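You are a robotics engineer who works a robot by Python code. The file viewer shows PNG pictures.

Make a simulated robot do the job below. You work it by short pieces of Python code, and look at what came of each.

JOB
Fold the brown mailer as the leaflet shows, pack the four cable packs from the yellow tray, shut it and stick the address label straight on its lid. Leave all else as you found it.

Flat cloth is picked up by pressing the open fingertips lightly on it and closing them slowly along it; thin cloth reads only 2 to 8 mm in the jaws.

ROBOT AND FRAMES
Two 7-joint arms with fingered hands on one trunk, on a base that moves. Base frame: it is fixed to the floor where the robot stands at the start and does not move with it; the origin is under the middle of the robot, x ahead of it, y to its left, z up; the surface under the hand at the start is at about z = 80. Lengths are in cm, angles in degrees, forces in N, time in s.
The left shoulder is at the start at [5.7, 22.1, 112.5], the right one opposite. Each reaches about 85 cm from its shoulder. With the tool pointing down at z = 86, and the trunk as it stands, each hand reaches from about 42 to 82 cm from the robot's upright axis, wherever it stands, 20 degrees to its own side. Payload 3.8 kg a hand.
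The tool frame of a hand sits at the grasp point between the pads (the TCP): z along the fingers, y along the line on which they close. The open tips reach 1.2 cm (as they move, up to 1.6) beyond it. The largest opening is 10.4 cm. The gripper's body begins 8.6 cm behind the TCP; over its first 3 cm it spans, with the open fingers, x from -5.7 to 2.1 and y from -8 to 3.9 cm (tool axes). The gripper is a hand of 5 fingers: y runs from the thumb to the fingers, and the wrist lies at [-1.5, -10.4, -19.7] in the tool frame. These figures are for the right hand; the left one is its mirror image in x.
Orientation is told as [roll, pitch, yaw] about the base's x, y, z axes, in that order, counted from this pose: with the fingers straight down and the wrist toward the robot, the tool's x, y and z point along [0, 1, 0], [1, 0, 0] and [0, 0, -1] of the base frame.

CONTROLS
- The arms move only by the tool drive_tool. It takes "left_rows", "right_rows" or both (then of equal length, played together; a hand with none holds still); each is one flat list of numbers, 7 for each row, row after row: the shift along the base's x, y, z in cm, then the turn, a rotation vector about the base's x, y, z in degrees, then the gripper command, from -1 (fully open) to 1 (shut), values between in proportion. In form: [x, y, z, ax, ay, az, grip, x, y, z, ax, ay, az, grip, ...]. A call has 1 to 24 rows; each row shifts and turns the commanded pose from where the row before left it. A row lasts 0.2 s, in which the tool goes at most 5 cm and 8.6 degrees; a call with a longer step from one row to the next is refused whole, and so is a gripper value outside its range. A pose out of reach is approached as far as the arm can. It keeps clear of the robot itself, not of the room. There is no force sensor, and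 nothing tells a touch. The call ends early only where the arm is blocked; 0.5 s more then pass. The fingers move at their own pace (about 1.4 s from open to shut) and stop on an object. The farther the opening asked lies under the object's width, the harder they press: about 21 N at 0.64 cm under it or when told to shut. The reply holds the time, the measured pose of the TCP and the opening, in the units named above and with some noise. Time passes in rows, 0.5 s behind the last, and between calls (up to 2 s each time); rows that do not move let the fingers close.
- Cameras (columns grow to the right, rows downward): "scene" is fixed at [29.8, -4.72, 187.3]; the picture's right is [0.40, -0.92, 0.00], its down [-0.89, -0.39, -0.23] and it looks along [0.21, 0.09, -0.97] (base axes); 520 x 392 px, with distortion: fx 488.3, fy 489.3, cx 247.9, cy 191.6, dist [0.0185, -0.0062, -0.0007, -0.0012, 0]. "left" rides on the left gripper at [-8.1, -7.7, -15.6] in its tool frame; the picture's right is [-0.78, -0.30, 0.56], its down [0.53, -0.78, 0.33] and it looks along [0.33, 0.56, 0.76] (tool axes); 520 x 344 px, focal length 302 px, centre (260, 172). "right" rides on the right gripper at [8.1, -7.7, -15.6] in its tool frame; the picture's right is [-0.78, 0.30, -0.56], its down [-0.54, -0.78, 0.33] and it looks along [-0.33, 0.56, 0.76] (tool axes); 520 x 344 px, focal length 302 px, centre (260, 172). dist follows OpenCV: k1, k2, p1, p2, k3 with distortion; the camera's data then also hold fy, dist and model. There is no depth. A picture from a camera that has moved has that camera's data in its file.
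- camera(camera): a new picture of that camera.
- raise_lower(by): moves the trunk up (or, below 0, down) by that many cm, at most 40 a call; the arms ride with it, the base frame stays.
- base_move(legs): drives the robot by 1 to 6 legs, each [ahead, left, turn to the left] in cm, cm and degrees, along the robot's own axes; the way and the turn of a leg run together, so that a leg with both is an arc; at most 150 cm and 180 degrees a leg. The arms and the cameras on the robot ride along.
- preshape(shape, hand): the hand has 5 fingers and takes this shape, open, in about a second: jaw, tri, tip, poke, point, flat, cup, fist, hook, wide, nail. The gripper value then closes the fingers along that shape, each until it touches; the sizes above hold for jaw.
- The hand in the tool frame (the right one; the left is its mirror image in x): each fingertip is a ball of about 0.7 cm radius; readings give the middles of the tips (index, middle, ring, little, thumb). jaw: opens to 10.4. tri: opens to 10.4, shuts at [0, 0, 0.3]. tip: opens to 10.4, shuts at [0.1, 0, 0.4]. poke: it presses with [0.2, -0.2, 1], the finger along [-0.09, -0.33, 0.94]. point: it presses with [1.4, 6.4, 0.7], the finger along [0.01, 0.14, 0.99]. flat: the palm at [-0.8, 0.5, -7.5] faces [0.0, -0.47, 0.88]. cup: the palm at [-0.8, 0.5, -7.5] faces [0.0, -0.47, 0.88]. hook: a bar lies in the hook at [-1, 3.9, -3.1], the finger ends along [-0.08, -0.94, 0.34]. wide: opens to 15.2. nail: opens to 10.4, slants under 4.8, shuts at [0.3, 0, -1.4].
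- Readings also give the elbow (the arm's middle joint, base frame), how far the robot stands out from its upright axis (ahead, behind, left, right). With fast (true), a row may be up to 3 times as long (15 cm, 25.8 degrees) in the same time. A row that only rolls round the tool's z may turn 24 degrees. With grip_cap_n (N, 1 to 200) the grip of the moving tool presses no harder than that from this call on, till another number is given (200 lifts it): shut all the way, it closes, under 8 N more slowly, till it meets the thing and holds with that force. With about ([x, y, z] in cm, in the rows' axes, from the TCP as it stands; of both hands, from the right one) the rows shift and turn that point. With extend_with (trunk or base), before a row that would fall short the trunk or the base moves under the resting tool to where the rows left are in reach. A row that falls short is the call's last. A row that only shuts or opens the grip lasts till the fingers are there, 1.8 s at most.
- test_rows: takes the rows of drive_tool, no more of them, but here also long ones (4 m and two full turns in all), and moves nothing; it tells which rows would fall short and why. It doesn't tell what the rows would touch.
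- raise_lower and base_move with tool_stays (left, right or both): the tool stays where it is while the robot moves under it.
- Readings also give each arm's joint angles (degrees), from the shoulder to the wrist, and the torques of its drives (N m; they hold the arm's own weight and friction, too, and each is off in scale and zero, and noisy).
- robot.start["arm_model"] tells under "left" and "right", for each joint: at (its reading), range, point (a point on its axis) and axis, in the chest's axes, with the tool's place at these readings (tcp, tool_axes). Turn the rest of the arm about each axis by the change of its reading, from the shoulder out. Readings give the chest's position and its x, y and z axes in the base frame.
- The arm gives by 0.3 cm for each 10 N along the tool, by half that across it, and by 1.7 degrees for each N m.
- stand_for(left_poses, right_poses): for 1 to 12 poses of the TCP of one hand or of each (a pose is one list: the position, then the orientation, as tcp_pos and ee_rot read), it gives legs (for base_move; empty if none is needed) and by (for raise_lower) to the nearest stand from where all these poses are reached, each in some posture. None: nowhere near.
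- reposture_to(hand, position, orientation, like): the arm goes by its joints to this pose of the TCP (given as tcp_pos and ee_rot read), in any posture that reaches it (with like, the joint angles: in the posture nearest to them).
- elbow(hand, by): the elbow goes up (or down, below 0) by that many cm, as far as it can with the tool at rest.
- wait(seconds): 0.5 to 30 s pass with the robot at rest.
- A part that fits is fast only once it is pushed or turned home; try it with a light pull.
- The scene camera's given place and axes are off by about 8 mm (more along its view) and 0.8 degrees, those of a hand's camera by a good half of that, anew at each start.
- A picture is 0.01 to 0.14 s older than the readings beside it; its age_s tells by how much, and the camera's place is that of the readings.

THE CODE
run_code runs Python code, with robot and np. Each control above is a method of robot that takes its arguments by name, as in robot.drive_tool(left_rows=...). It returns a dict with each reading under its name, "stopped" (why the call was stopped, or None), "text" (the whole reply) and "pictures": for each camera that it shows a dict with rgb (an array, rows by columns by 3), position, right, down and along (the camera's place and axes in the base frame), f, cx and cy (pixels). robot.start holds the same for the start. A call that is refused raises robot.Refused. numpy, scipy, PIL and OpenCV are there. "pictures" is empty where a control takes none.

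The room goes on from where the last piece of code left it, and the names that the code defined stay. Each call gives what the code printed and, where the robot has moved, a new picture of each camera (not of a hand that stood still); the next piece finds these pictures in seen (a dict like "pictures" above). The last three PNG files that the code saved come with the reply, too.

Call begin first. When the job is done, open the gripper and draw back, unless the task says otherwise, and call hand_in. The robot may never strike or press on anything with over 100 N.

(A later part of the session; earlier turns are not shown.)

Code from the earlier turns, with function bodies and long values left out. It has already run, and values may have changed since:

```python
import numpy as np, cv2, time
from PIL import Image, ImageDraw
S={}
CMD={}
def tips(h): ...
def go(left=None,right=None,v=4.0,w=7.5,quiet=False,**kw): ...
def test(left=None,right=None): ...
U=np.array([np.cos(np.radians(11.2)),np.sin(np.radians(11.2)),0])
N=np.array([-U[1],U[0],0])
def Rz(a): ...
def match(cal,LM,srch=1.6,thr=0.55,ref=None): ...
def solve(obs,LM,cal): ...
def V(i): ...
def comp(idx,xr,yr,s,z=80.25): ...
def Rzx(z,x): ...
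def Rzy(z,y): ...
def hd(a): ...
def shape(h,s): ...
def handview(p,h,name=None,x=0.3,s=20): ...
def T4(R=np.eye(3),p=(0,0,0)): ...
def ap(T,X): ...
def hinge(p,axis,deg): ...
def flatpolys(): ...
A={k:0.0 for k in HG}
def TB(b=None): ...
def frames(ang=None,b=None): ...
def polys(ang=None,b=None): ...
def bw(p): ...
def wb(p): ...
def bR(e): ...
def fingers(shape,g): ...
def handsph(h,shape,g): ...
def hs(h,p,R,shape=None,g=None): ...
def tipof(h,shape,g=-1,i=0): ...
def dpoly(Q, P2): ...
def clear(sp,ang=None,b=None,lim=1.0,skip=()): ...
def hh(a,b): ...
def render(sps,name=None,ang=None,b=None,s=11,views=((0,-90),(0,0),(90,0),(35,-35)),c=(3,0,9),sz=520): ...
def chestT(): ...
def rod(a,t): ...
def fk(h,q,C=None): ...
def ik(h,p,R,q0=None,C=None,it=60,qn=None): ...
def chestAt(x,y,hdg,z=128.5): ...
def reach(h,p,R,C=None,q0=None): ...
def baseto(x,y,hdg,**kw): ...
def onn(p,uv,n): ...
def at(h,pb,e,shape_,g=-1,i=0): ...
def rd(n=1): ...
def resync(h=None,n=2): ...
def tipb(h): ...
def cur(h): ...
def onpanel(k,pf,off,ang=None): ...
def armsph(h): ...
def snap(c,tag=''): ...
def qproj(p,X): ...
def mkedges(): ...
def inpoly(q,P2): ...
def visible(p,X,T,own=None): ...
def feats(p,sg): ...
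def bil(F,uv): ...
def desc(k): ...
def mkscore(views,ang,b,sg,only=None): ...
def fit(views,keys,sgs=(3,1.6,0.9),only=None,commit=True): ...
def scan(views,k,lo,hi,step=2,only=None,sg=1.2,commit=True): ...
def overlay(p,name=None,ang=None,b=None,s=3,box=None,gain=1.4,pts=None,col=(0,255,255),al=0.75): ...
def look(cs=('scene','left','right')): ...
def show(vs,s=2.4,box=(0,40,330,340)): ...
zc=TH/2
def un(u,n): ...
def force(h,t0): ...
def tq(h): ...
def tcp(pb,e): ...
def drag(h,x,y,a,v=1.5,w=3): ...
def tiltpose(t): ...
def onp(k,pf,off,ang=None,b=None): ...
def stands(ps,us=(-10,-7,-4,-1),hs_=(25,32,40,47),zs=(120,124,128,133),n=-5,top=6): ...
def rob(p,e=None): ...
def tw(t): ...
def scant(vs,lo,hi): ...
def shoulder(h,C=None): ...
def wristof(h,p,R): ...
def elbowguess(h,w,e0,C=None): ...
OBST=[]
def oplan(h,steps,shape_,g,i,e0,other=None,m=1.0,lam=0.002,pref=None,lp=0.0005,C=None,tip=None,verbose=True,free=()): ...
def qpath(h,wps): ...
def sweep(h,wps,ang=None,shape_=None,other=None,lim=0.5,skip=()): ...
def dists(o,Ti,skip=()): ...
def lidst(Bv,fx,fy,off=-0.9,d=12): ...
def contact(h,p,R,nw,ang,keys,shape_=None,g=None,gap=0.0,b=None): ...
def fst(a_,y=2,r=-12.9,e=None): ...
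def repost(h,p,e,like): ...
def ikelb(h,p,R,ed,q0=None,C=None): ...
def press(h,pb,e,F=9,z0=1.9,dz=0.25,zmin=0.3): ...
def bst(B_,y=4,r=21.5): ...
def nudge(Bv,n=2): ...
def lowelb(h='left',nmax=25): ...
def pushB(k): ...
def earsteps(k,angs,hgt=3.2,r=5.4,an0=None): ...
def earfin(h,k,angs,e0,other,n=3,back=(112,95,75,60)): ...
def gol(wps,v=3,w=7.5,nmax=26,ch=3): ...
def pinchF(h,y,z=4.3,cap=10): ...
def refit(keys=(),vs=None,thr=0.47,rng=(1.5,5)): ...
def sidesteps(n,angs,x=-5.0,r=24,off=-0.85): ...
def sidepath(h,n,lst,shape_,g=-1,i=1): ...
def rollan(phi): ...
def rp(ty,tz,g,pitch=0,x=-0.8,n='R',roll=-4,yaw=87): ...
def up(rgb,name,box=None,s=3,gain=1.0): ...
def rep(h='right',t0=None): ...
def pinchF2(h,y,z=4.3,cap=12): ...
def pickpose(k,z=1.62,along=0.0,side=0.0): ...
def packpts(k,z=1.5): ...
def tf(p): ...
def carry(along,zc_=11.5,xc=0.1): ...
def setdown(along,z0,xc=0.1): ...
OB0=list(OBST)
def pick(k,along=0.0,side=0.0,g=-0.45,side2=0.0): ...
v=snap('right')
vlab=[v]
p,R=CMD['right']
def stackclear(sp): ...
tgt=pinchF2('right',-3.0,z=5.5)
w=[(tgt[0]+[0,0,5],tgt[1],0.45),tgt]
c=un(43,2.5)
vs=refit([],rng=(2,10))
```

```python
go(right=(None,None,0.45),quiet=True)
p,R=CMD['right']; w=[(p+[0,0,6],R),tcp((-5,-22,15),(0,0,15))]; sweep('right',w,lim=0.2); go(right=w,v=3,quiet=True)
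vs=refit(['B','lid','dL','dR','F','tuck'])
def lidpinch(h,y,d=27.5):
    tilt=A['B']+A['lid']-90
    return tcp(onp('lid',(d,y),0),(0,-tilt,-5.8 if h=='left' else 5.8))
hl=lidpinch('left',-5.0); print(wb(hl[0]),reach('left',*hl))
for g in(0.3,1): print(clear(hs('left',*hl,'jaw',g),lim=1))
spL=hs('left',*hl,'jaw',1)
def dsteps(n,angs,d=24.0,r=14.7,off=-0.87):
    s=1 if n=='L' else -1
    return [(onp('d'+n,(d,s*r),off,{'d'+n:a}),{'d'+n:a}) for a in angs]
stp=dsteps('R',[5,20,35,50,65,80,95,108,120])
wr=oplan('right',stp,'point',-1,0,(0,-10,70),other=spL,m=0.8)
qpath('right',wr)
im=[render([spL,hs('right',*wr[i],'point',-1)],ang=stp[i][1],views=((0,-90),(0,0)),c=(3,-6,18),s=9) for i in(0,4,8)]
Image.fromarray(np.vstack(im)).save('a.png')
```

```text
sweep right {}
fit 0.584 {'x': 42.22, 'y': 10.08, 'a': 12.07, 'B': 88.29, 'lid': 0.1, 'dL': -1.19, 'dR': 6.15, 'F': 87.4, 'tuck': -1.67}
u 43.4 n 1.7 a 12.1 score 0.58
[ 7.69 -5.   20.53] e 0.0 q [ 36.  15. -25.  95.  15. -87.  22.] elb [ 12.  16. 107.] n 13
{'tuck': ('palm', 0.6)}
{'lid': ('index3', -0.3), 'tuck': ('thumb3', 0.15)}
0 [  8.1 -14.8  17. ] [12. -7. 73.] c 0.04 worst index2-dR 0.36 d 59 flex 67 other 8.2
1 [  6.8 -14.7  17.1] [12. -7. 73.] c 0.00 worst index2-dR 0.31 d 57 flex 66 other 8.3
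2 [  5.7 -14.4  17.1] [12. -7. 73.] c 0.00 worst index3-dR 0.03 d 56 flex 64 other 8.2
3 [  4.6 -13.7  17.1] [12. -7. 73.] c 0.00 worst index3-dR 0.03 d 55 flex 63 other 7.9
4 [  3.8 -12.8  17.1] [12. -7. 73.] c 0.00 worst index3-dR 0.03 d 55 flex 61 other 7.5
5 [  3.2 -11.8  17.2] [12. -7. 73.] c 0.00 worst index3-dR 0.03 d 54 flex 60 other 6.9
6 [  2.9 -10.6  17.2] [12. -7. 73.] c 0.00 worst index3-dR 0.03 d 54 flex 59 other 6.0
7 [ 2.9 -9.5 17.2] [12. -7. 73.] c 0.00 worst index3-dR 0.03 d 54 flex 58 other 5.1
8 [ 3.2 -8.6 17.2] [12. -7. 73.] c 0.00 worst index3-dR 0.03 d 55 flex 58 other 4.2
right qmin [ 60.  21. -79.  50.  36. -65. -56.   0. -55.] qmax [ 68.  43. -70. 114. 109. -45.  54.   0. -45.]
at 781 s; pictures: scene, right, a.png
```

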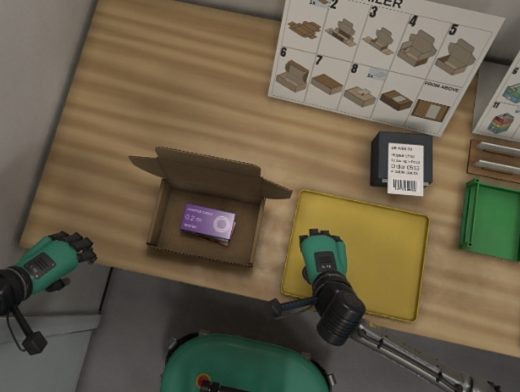

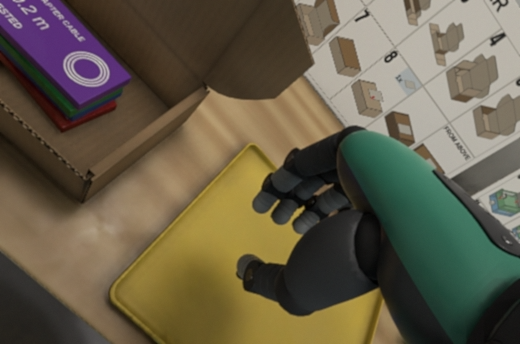

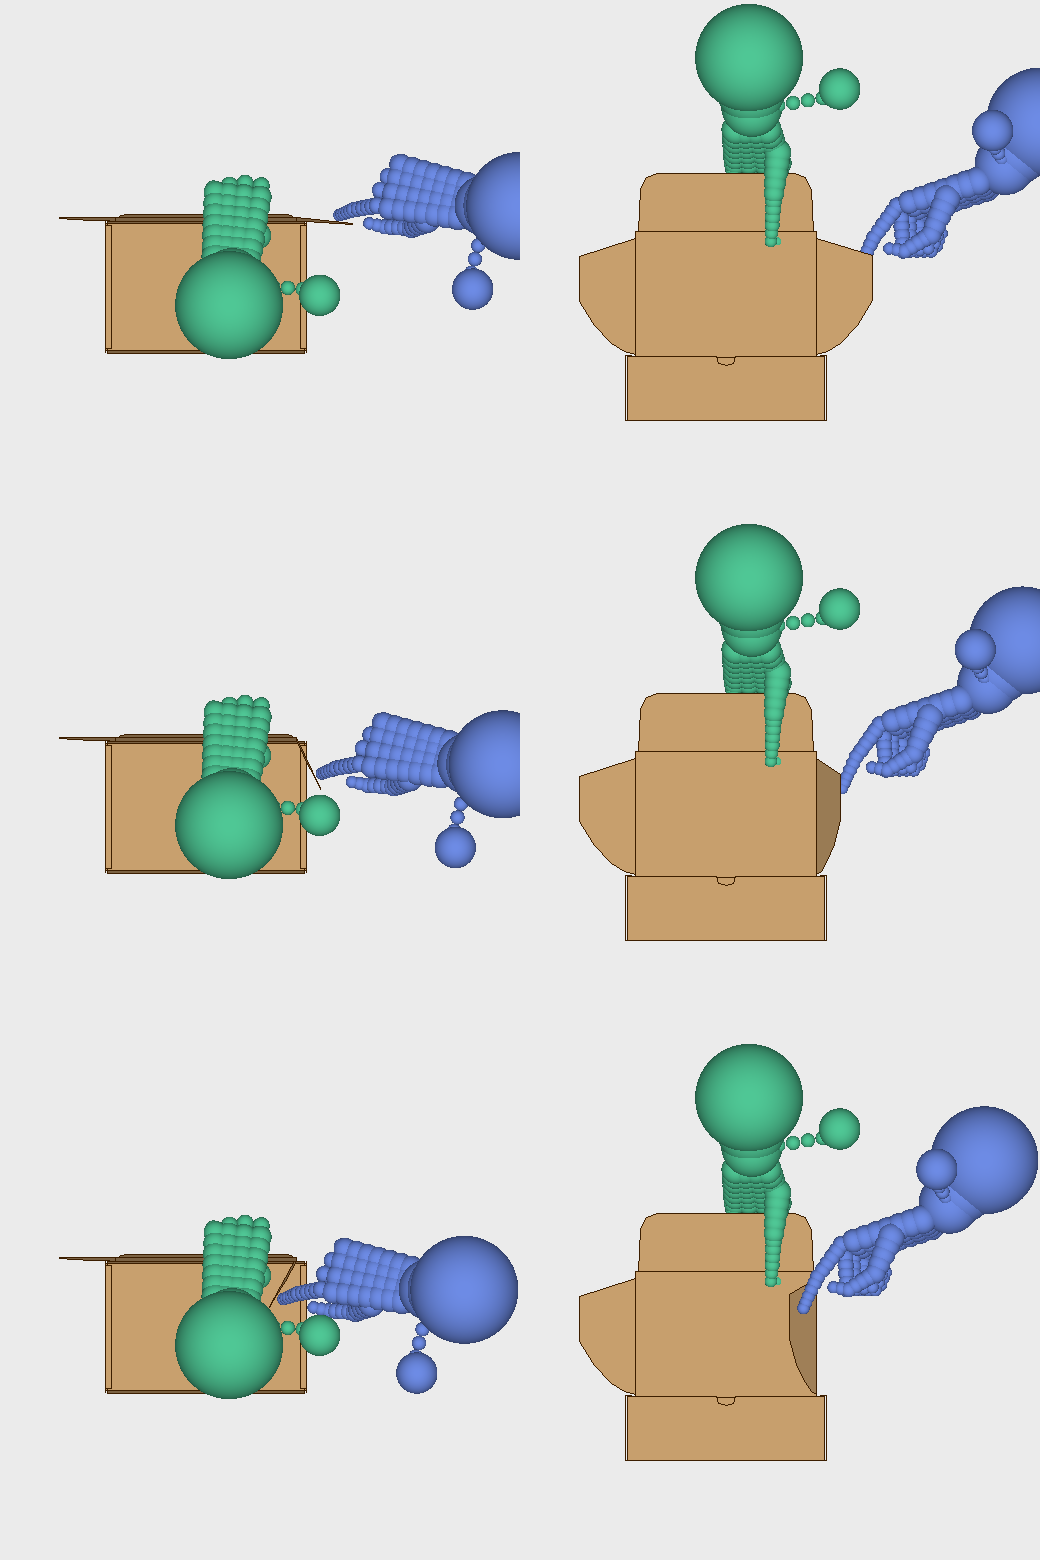

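```python
p,R=CMD['left']
w=[(p+[0,0,14]-N*4,R,0.0),(bw((-6,4,33)),hl[1]),(hl[0]+[0,0,10],hl[1])]
sweep('left',w,other=armsph('right')); test(left=w)
gol(w,v=4,w=7)
vs=refit(['lid','tuck']); hl=lidpinch('left',-5.2,d=27.6)
w=[(hl[0]+[0,0,9],hl[1],0.1),hl]; sweep('left',w)
gol(w,v=2)
go(left=(None,None,0.7),quiet=True,grip_cap_n=200); go(left=(None,None,1)); print(S['left_fingertips'])
vs=refit(['lid','tuck']); show(vs)
```

```text
sweep left {}
every row is in reach
left fingertips at the last pose, as now bent (base frame): [[53.7, 6.6, 110.1], [53.5, 8.3, 110.1], [53.3, 10.0, 110.5], [53.4, 11.5, 111.8], [48.0, 6.6, 110.4]]
left at [ 7.74 -4.58 30.19] err [-0.03  0.43 -0.34] elbn 16.9 max 30.7
fit 0.631 {'x': 42.32, 'y': 10.08, 'a': 12.6, 'lid': -0.15, 'tuck': -0.97}
u 43.5 n 1.7 a 12.6 score 0.63
sweep left {}
left at [ 7.89 -5.11 20.65] err [0.12 0.12 0.02] elbn 17.3 max 17.3
left at [ 50.98   6.68 100.71] [-0.2, 1.8, 6.6] err [-0.04 -0.02  0.  ] [-0.19 -0.08 -0.2 ] gap 0.0 elbn 17.3
[[-0.72, 0.62, 0.33], [0.99, 0.39, 0.43], [2.87, 0.23, 0.04], [4.37, 0.39, -1.16], [-0.04, -0.65, 0.22]]
fit 0.647 {'x': 42.15, 'y': 9.9, 'a': 13.39, 'lid': 0.02, 'tuck': -1.38}
u 43.3 n 1.5 a 13.4 score 0.65
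at 795 s; pictures: scene, left, a.png, b.png, c.png
```

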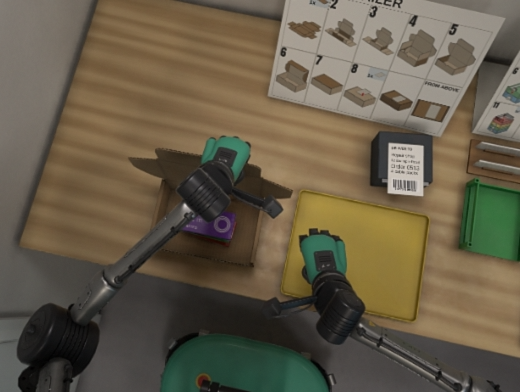

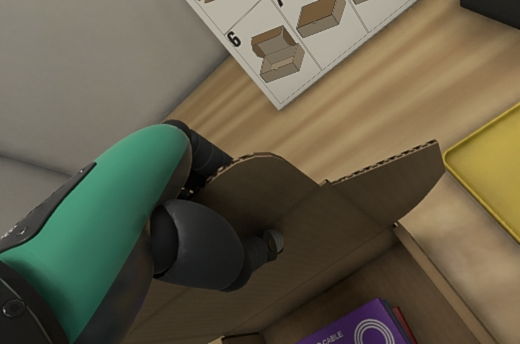

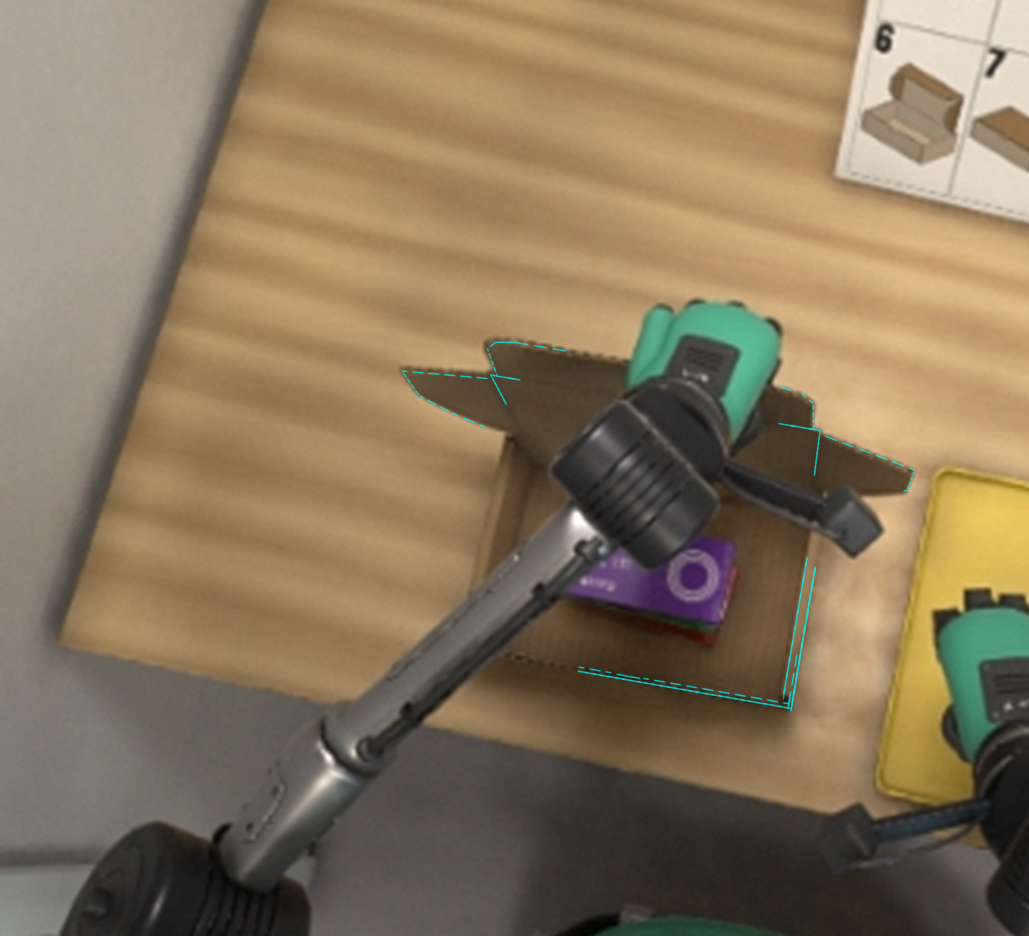

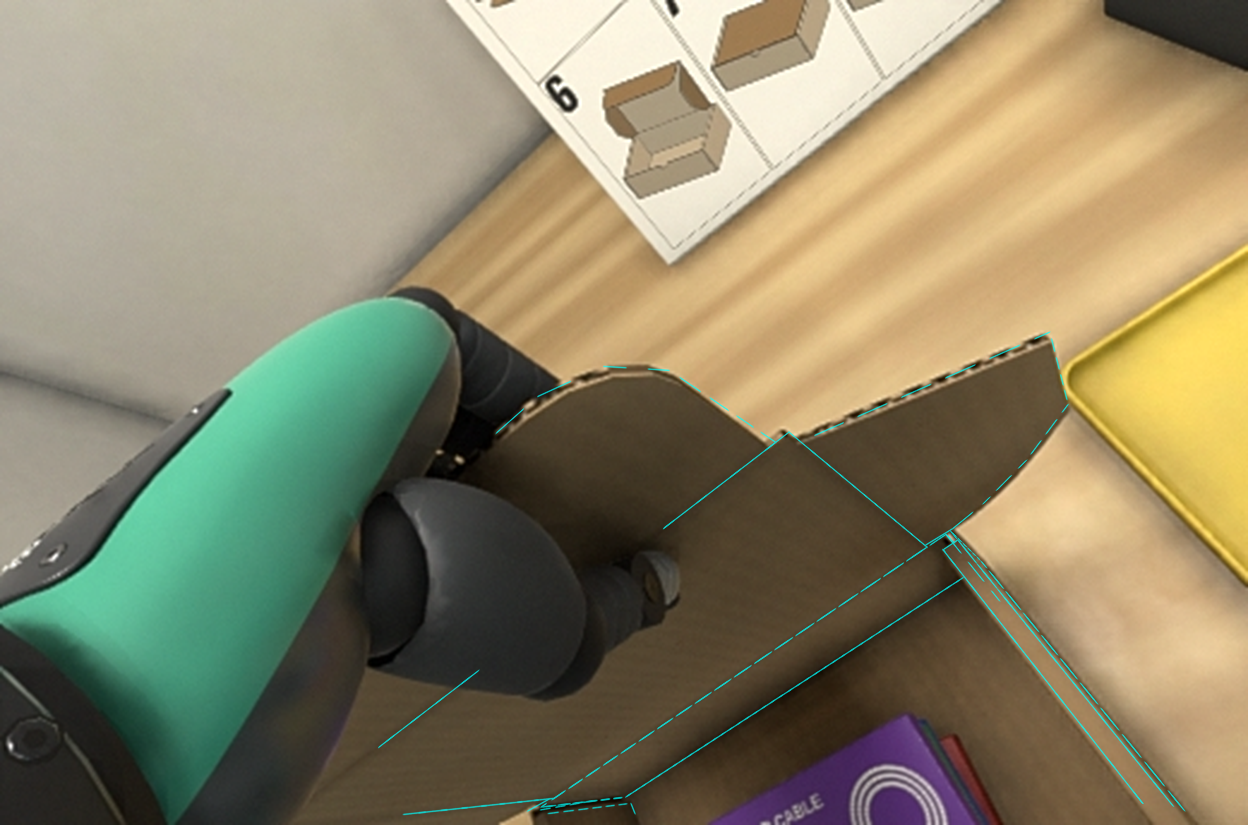

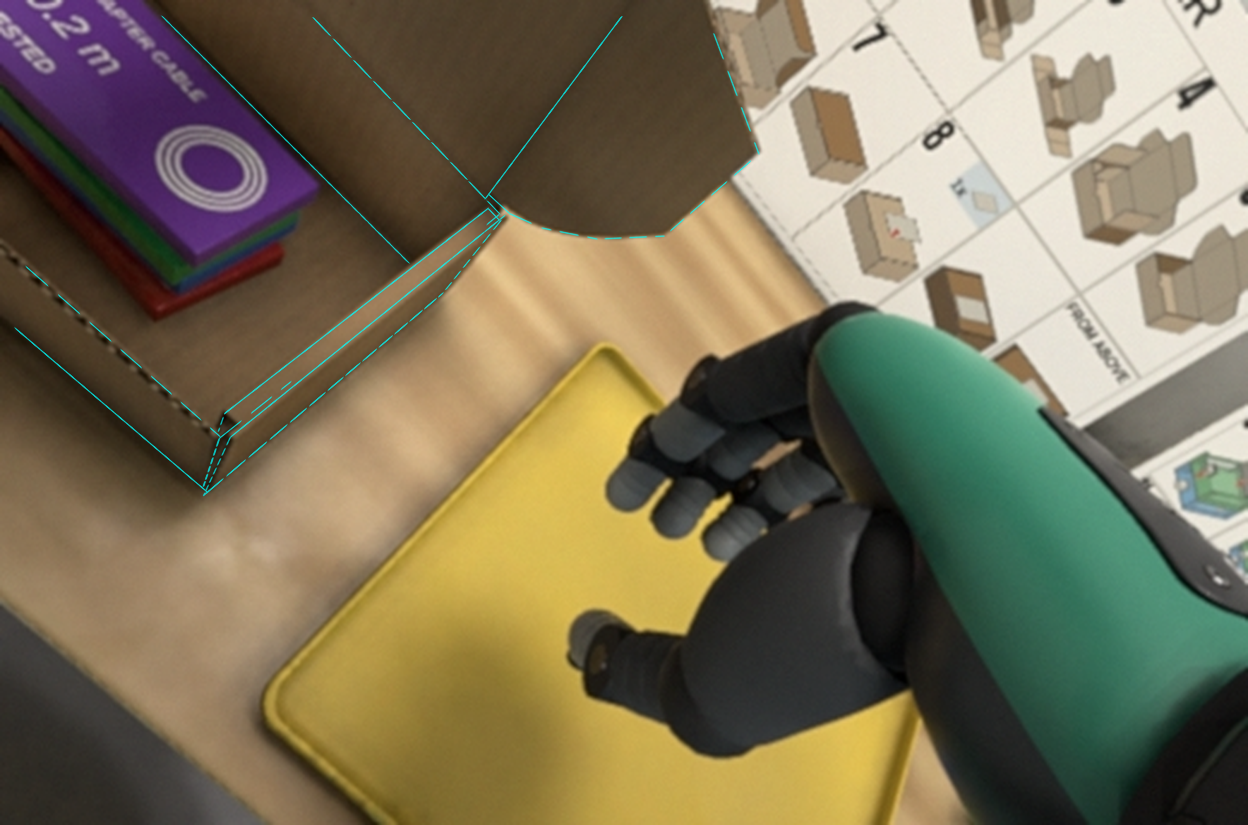

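```python
shape('right','point'); oL=armsph('left'); eP=(12,-7,73)
def dpath(h,n,angs,e,r=15.0,d=24.0):
    return [at(h,pb,e,'point',-1,0) for pb,_ in dsteps(n,angs,d=d,r=r)]
pre=[at('right',q,eP,'point',-1,0) for q in((3,-21,19),(9.2,-20,18),(9.0,-15.1,17))]
sweep('right',pre,other=oL); test(right=pre)
go(right=pre[:2],v=3.5,w=7.5,quiet=True); go(right=pre[2],v=1.5); t0=tq('right'); t0L=tq('left')
go(right=dpath('right','R',[6,20,35,50,65],eP),v=1.0); print(force('right',t0),force('left',t0L),S['left_fingertips'])
A['dR']=62; vs=refit(['dR','lid']); show(vs)
```

```text
sweep right {}
every row is in reach
right fingertips at the last pose, as now bent (base frame): [[54.5, -2.5, 97.3], [57.5, -10.5, 100.8], [59.0, -11.0, 101.1], [60.4, -11.0, 101.2], [54.4, -6.0, 99.5]]
right at [55.48 -9.09 96.14] [11.9, -6.9, 86.5] err [ 0.15 -0.1   0.13] [-0.11 -0.09  0.1 ] gap 0.02 
right at [49.73 -8.15 96.32] [12.0, -7.0, 86.0] err [0.22 0.03 0.16] [ 0.    0.   -0.39] gap 0.02 
[ 2.15 -1.17  0.99] [-3.87  0.67  0.  ] [[-0.62, 0.42, 0.28], [1.18, 0.35, 0.39], [2.81, 0.31, -0.03], [4.37, 0.39, -1.16], [0.03, -0.93, 0.27]]
fit 0.553 {'x': 41.37, 'y': 10.54, 'a': 8.27, 'dR': 71.92, 'lid': 4.14}
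u 42.6 n 2.3 a 8.3 score 0.55
at 804 s; pictures: scene, right, a.png, b.png, c.png
```

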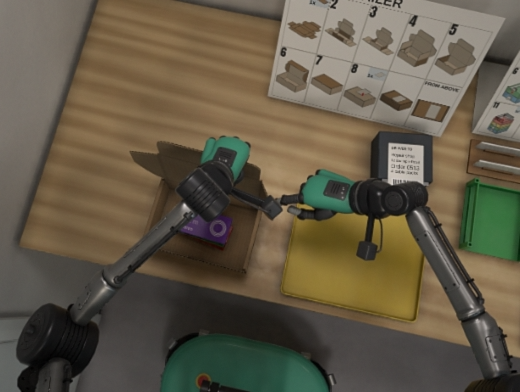

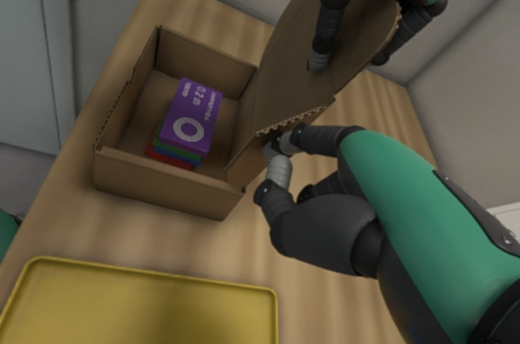

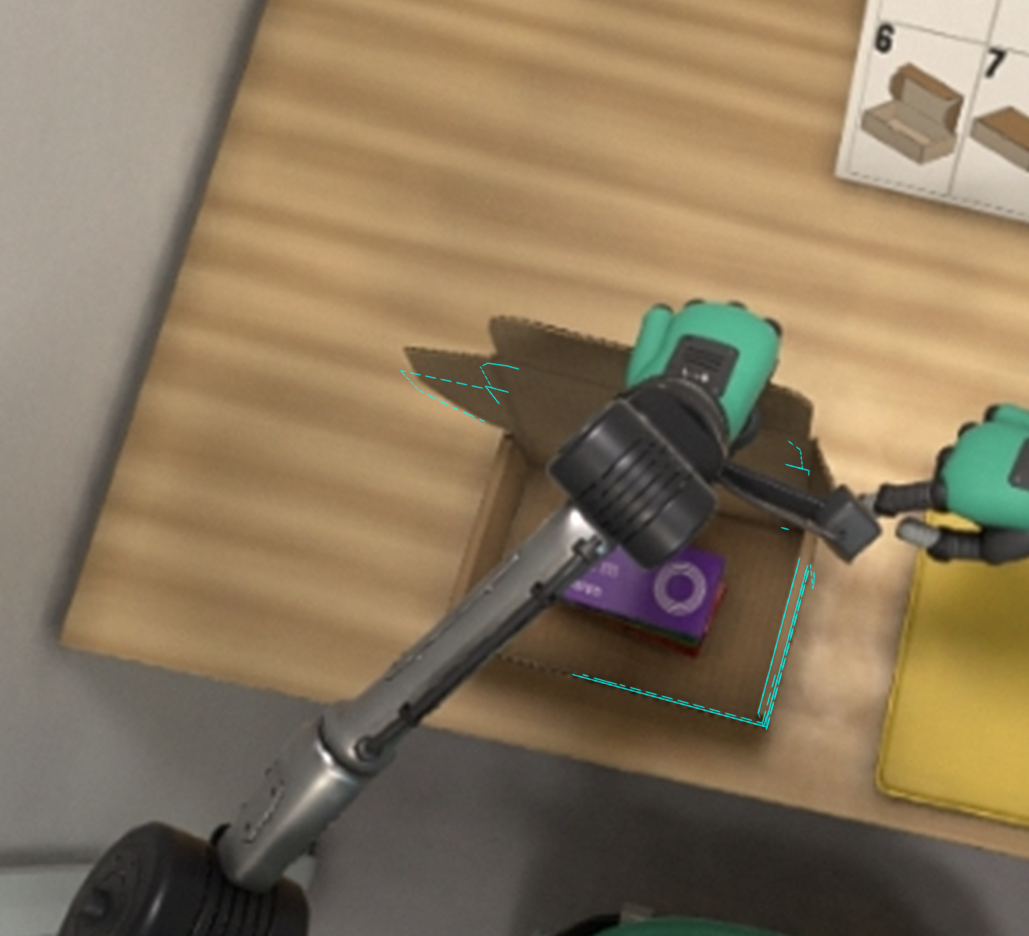

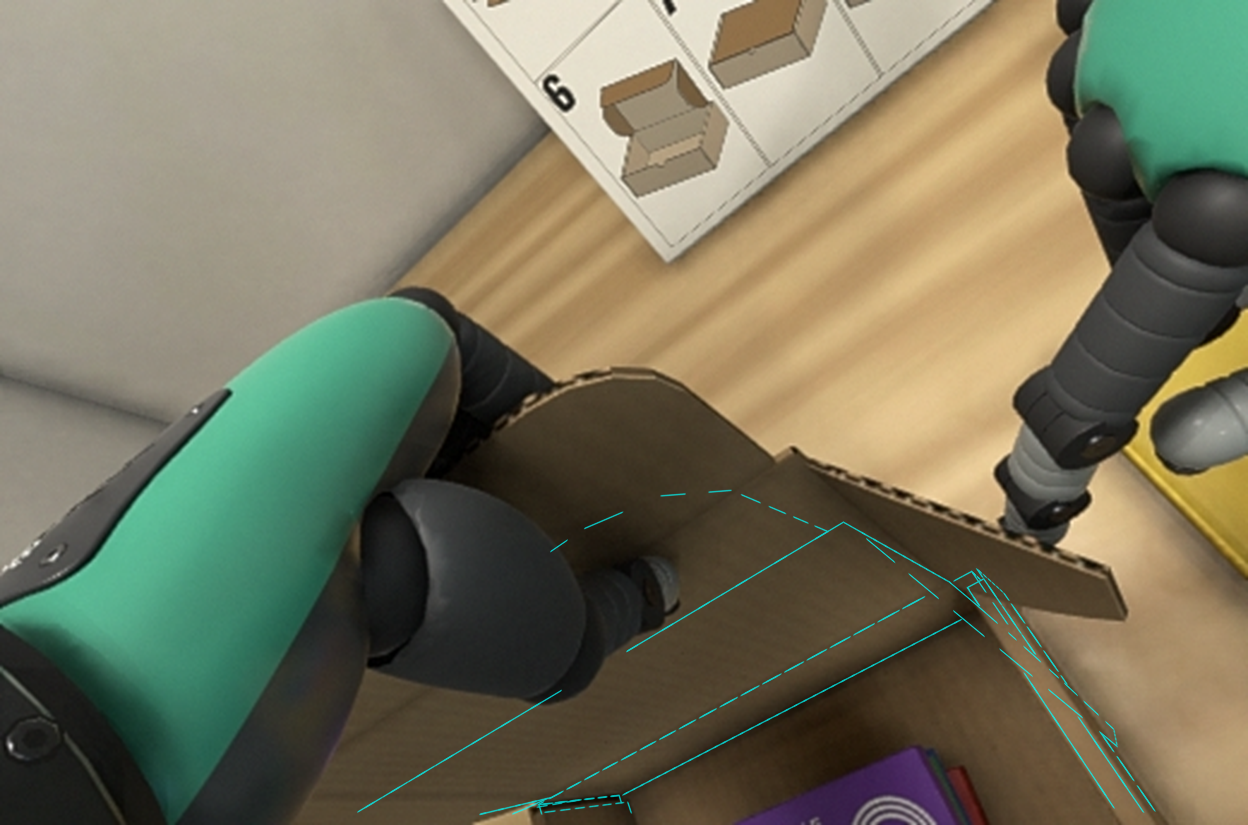

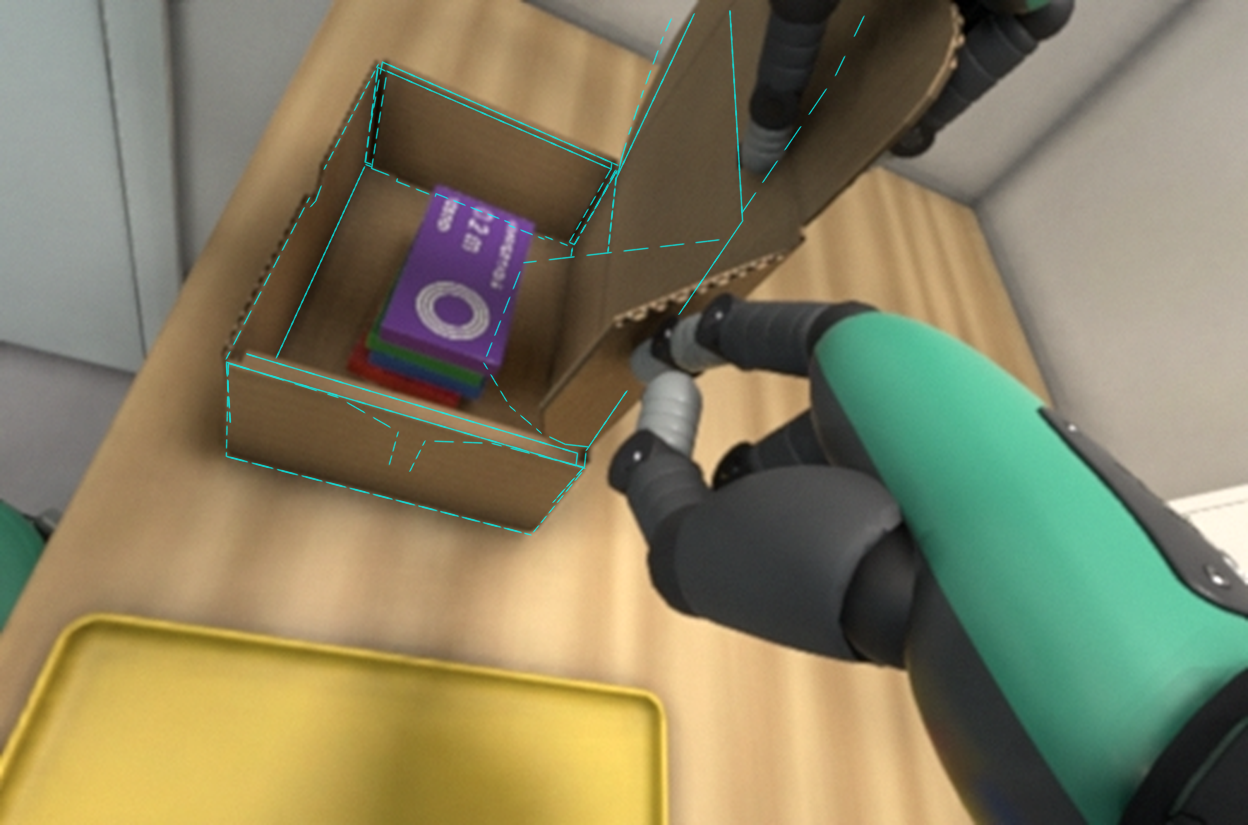

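```python
A.update(lid=-4,dR=55); fit(vs,['lid','dR'],sgs=(2,1.2)); fit(vs,['x','y','a','lid','dR'],sgs=(1.2,0.9))
print(tipb('right')[0], onp('dR',(24,-15),-0.87))
go(right=dpath('right','R',[70,85,100],eP),v=1.0); print(force('right',t0),force('left',t0L),S['left_fingertips'])
A['dR']=97; vs=look(); scan(vs,'dR',80,110); fit(vs,['x','y','a','lid','dR'],sgs=(1.5,0.9)); show(vs)
```

```text
fit 0.675 {'lid': -3.79, 'dR': 51.03}
fit 0.636 {'x': 41.38, 'y': 10.59, 'a': 8.47, 'lid': -3.98, 'dR': 50.99}
[  5.4  -13.57  17.2 ] [  5.04 -13.86  17.31]
right at [46.65 -5.34 96.73] [12.0, -6.7, 81.9] err [ 0.09 -0.09  0.24] [-0.3   0.04  0.43] gap 0.02 
[-1.02 -3.24  0.82] [-1.27  2.02  0.73] [[-0.62, 0.42, 0.28], [1.18, 0.35, 0.39], [2.81, 0.31, -0.03], [4.19, 0.3, -1.21], [-0.03, -0.78, 0.17]]
scan dR [(80.0, 0.62), (106.0, 0.58), (110.0, 0.58)]
fit 0.616 {'x': 41.7, 'y': 10.52, 'a': 9.96, 'lid': -2.51, 'dR': 72.87}
at 806 s; pictures: scene, right, a.png, b.png, c.png
```

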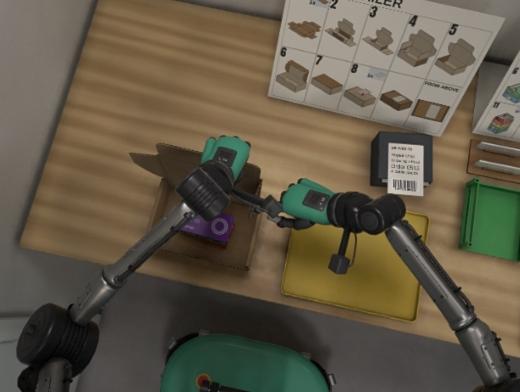

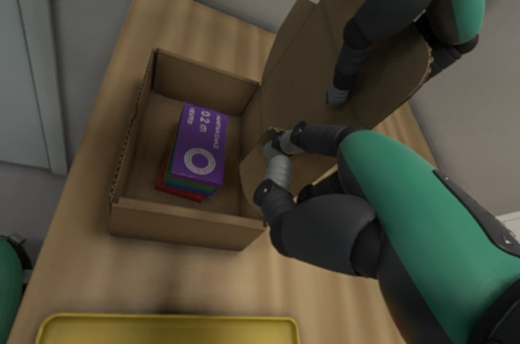

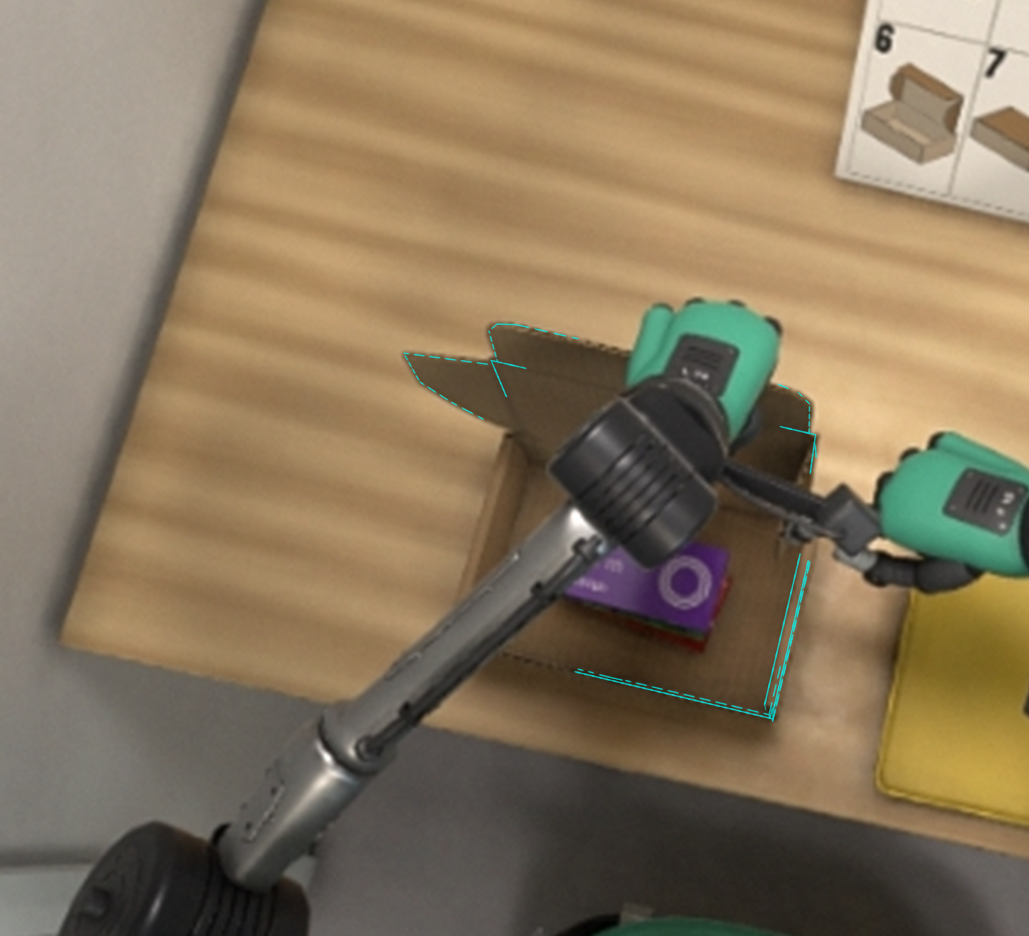

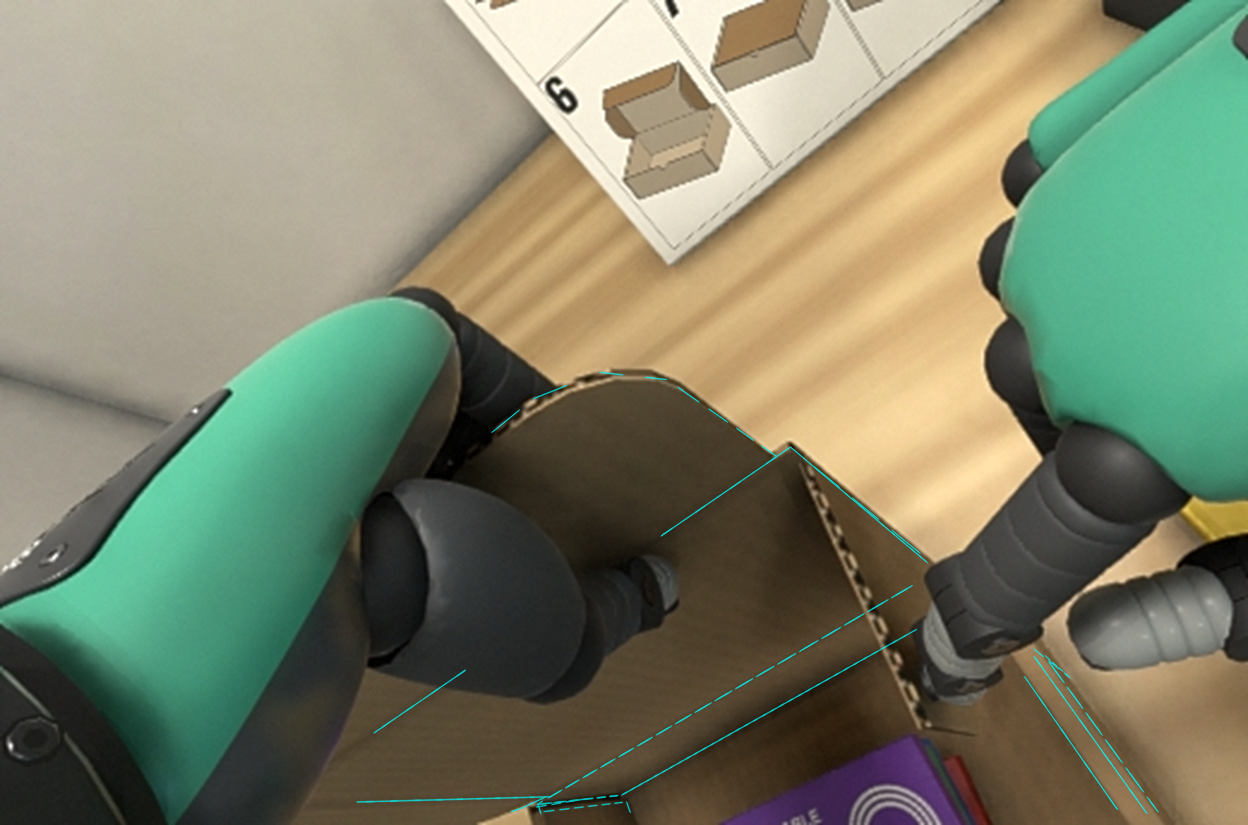

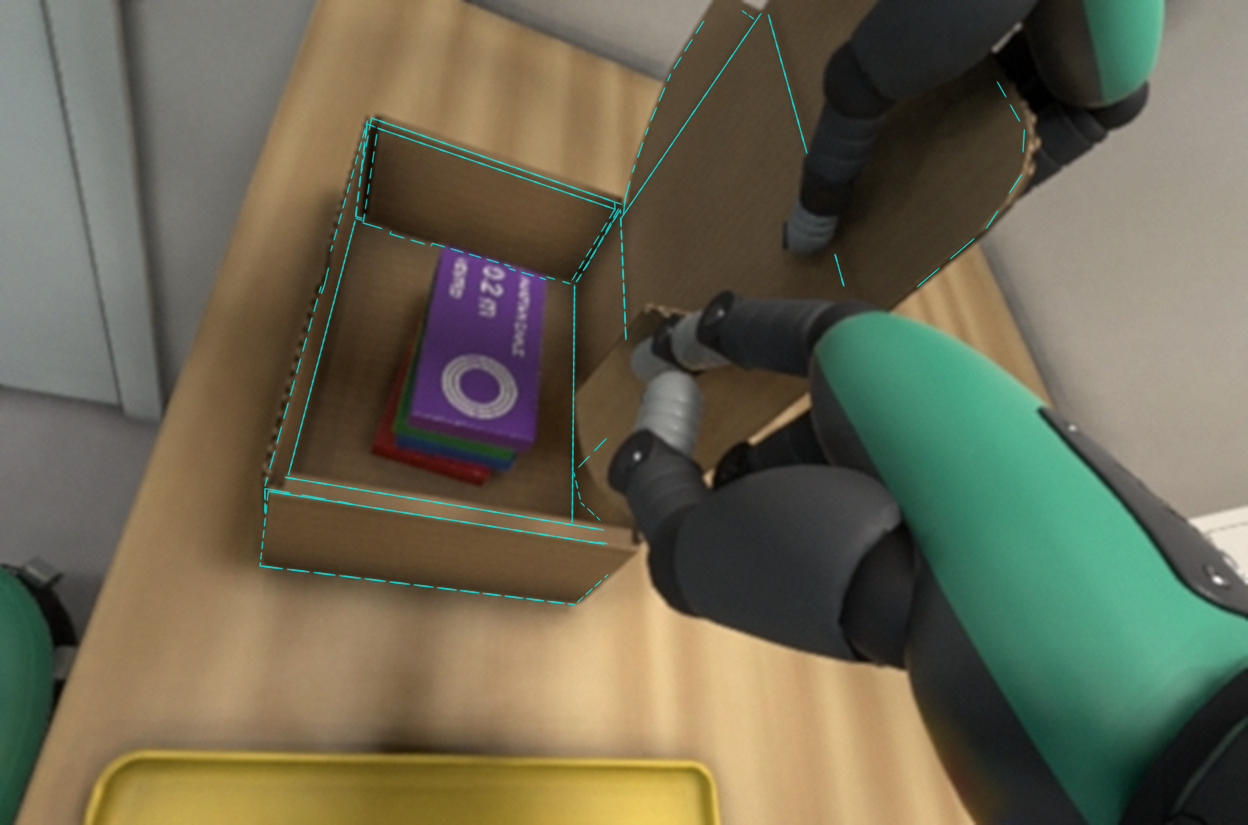

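```python
def dang(h,n):
    s=1 if n=='L' else -1
    q=ap(np.linalg.inv(frames()['lid']),tips(h)[0]); y=s*q[1]-10.1; z=q[2]-zc
    r=np.hypot(y,z); return np.degrees(np.arctan2(z,y)+np.arcsin(0.84/r)),r
print(dang('right','R'))
go(right=dpath('right','R',[110,122],eP,r=14.8),v=0.8); rd(1)
vs=look(); A['dR']=120; fit(vs,['x','y','a','lid'],sgs=(1.5,0.9)); print(dang('right','R'))
overlay(vs[1],'a.png',s=2)
go(right=dpath('right','R',[105,90,75,65],eP,r=14.9),v=1.2,quiet=True)
p,R=CMD['right']; go(right=(p-N*5,R),v=2,quiet=True)
vs=look(); scan(vs,'dR',60,110); fit(vs,['x','y','a','lid','dR'],sgs=(1.5,0.9)); overlay(vs[1],'b.png',s=2); overlay(vs[2],'c.png',s=2)
```

```text
(np.float64(97.71106528647996), np.float64(5.369648815141195))
right at [47.37 -3.51 96.52] [11.7, -7.0, 83.3] err [ 0.12 -0.09  0.17] [-0.04 -0.3   0.31] gap 0.02 
fit 0.639 {'x': 41.99, 'y': 10.15, 'a': 12.47, 'lid': -0.71}
(np.float64(122.61594663621099), np.float64(4.967166888330189))
scan dR [(84.0, 0.66), (74.0, 0.65), (80.0, 0.64)]
fit 0.660 {'x': 42.07, 'y': 9.77, 'a': 13.83, 'lid': -0.1, 'dR': 82.71}
at 810 s; pictures: scene, right, a.png, b.png, c.png
```

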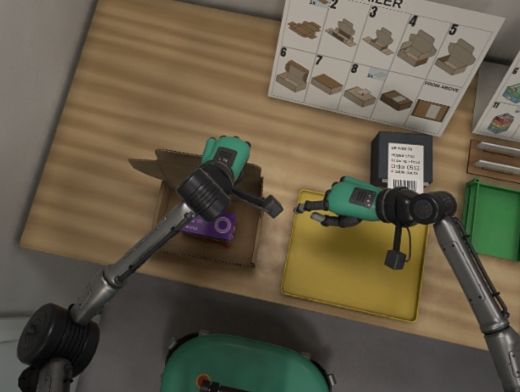

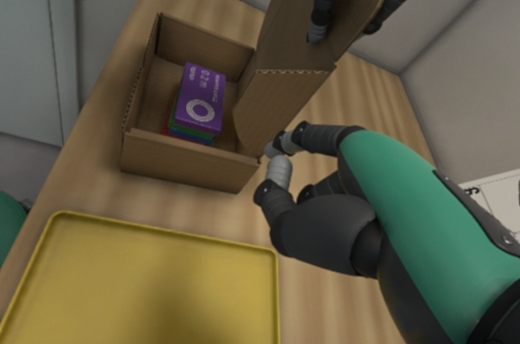

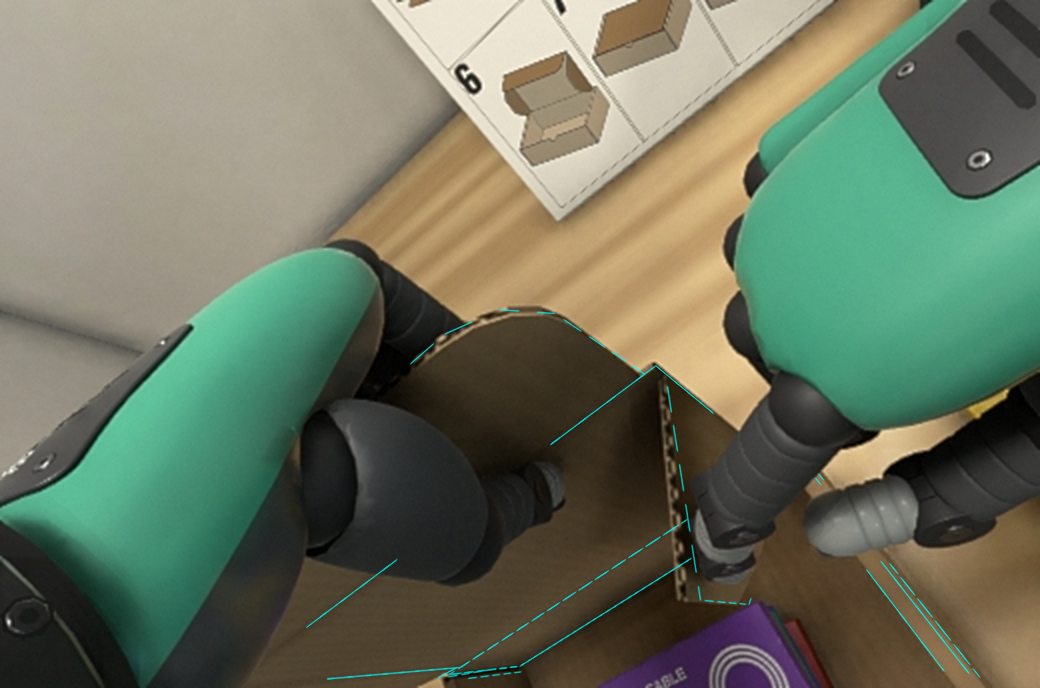

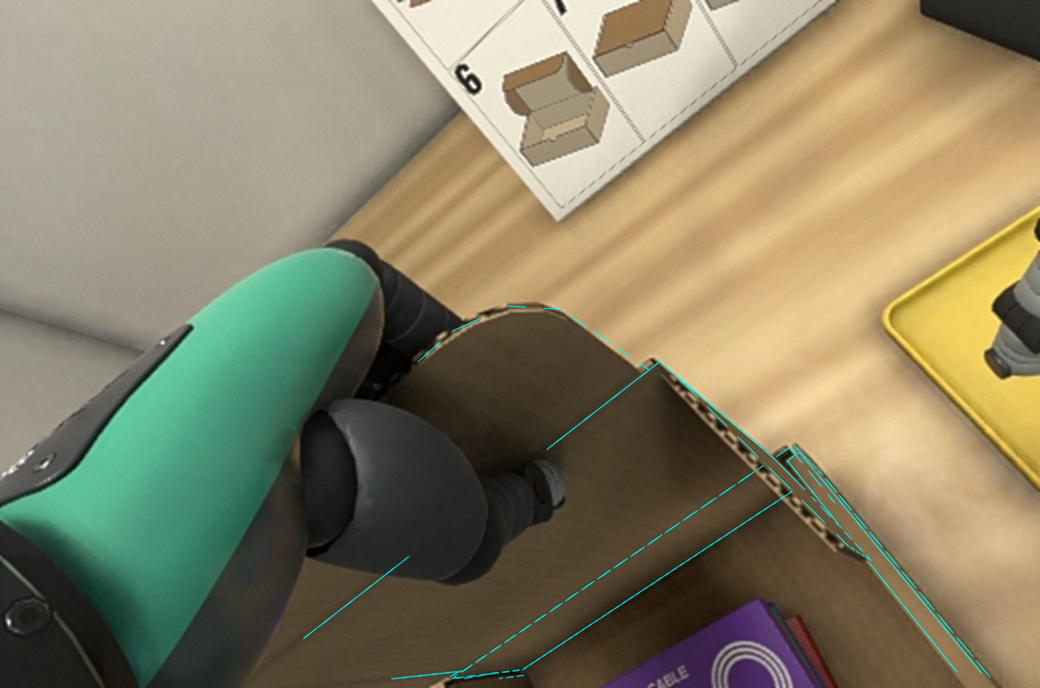

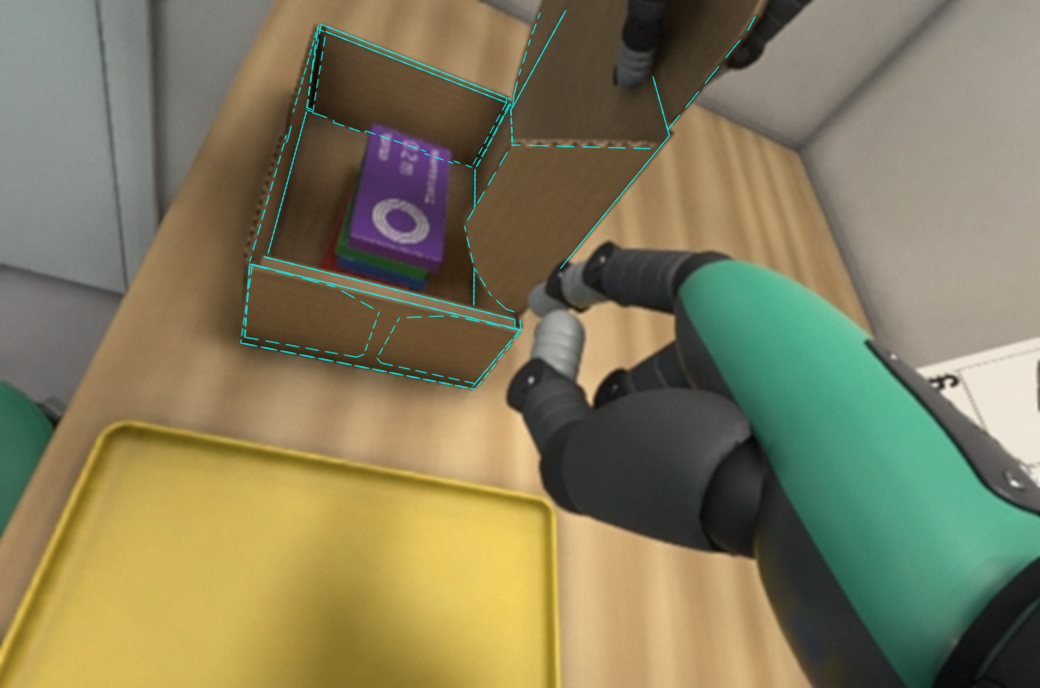

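```python
go(right=dpath('right','R',[65,80,95],eP,r=14.7),v=1.2,quiet=True); print(dang('right','R'))
go(right=dpath('right','R',[70],eP,r=14.7),v=1.2,quiet=True)
p,R=CMD['right']; go(right=(p-N*5,R),v=2,quiet=True)
vs=look(); scan(vs,'dR',76,110); fit(vs,['x','y','a','lid','dR'],sgs=(1.5,0.9)); overlay(vs[1],'b.png',s=2); overlay(vs[2],'c.png',s=2)
```

```text
(np.float64(92.1925352310267), np.float64(4.527966649921177))
scan dR [(76.0, 0.72), (84.0, 0.71), (88.0, 0.69)]
fit 0.653 {'x': 42.17, 'y': 9.72, 'a': 14.23, 'lid': 0.02, 'dR': 77.42}
at 814 s; pictures: scene, right, b.png, c.png
```

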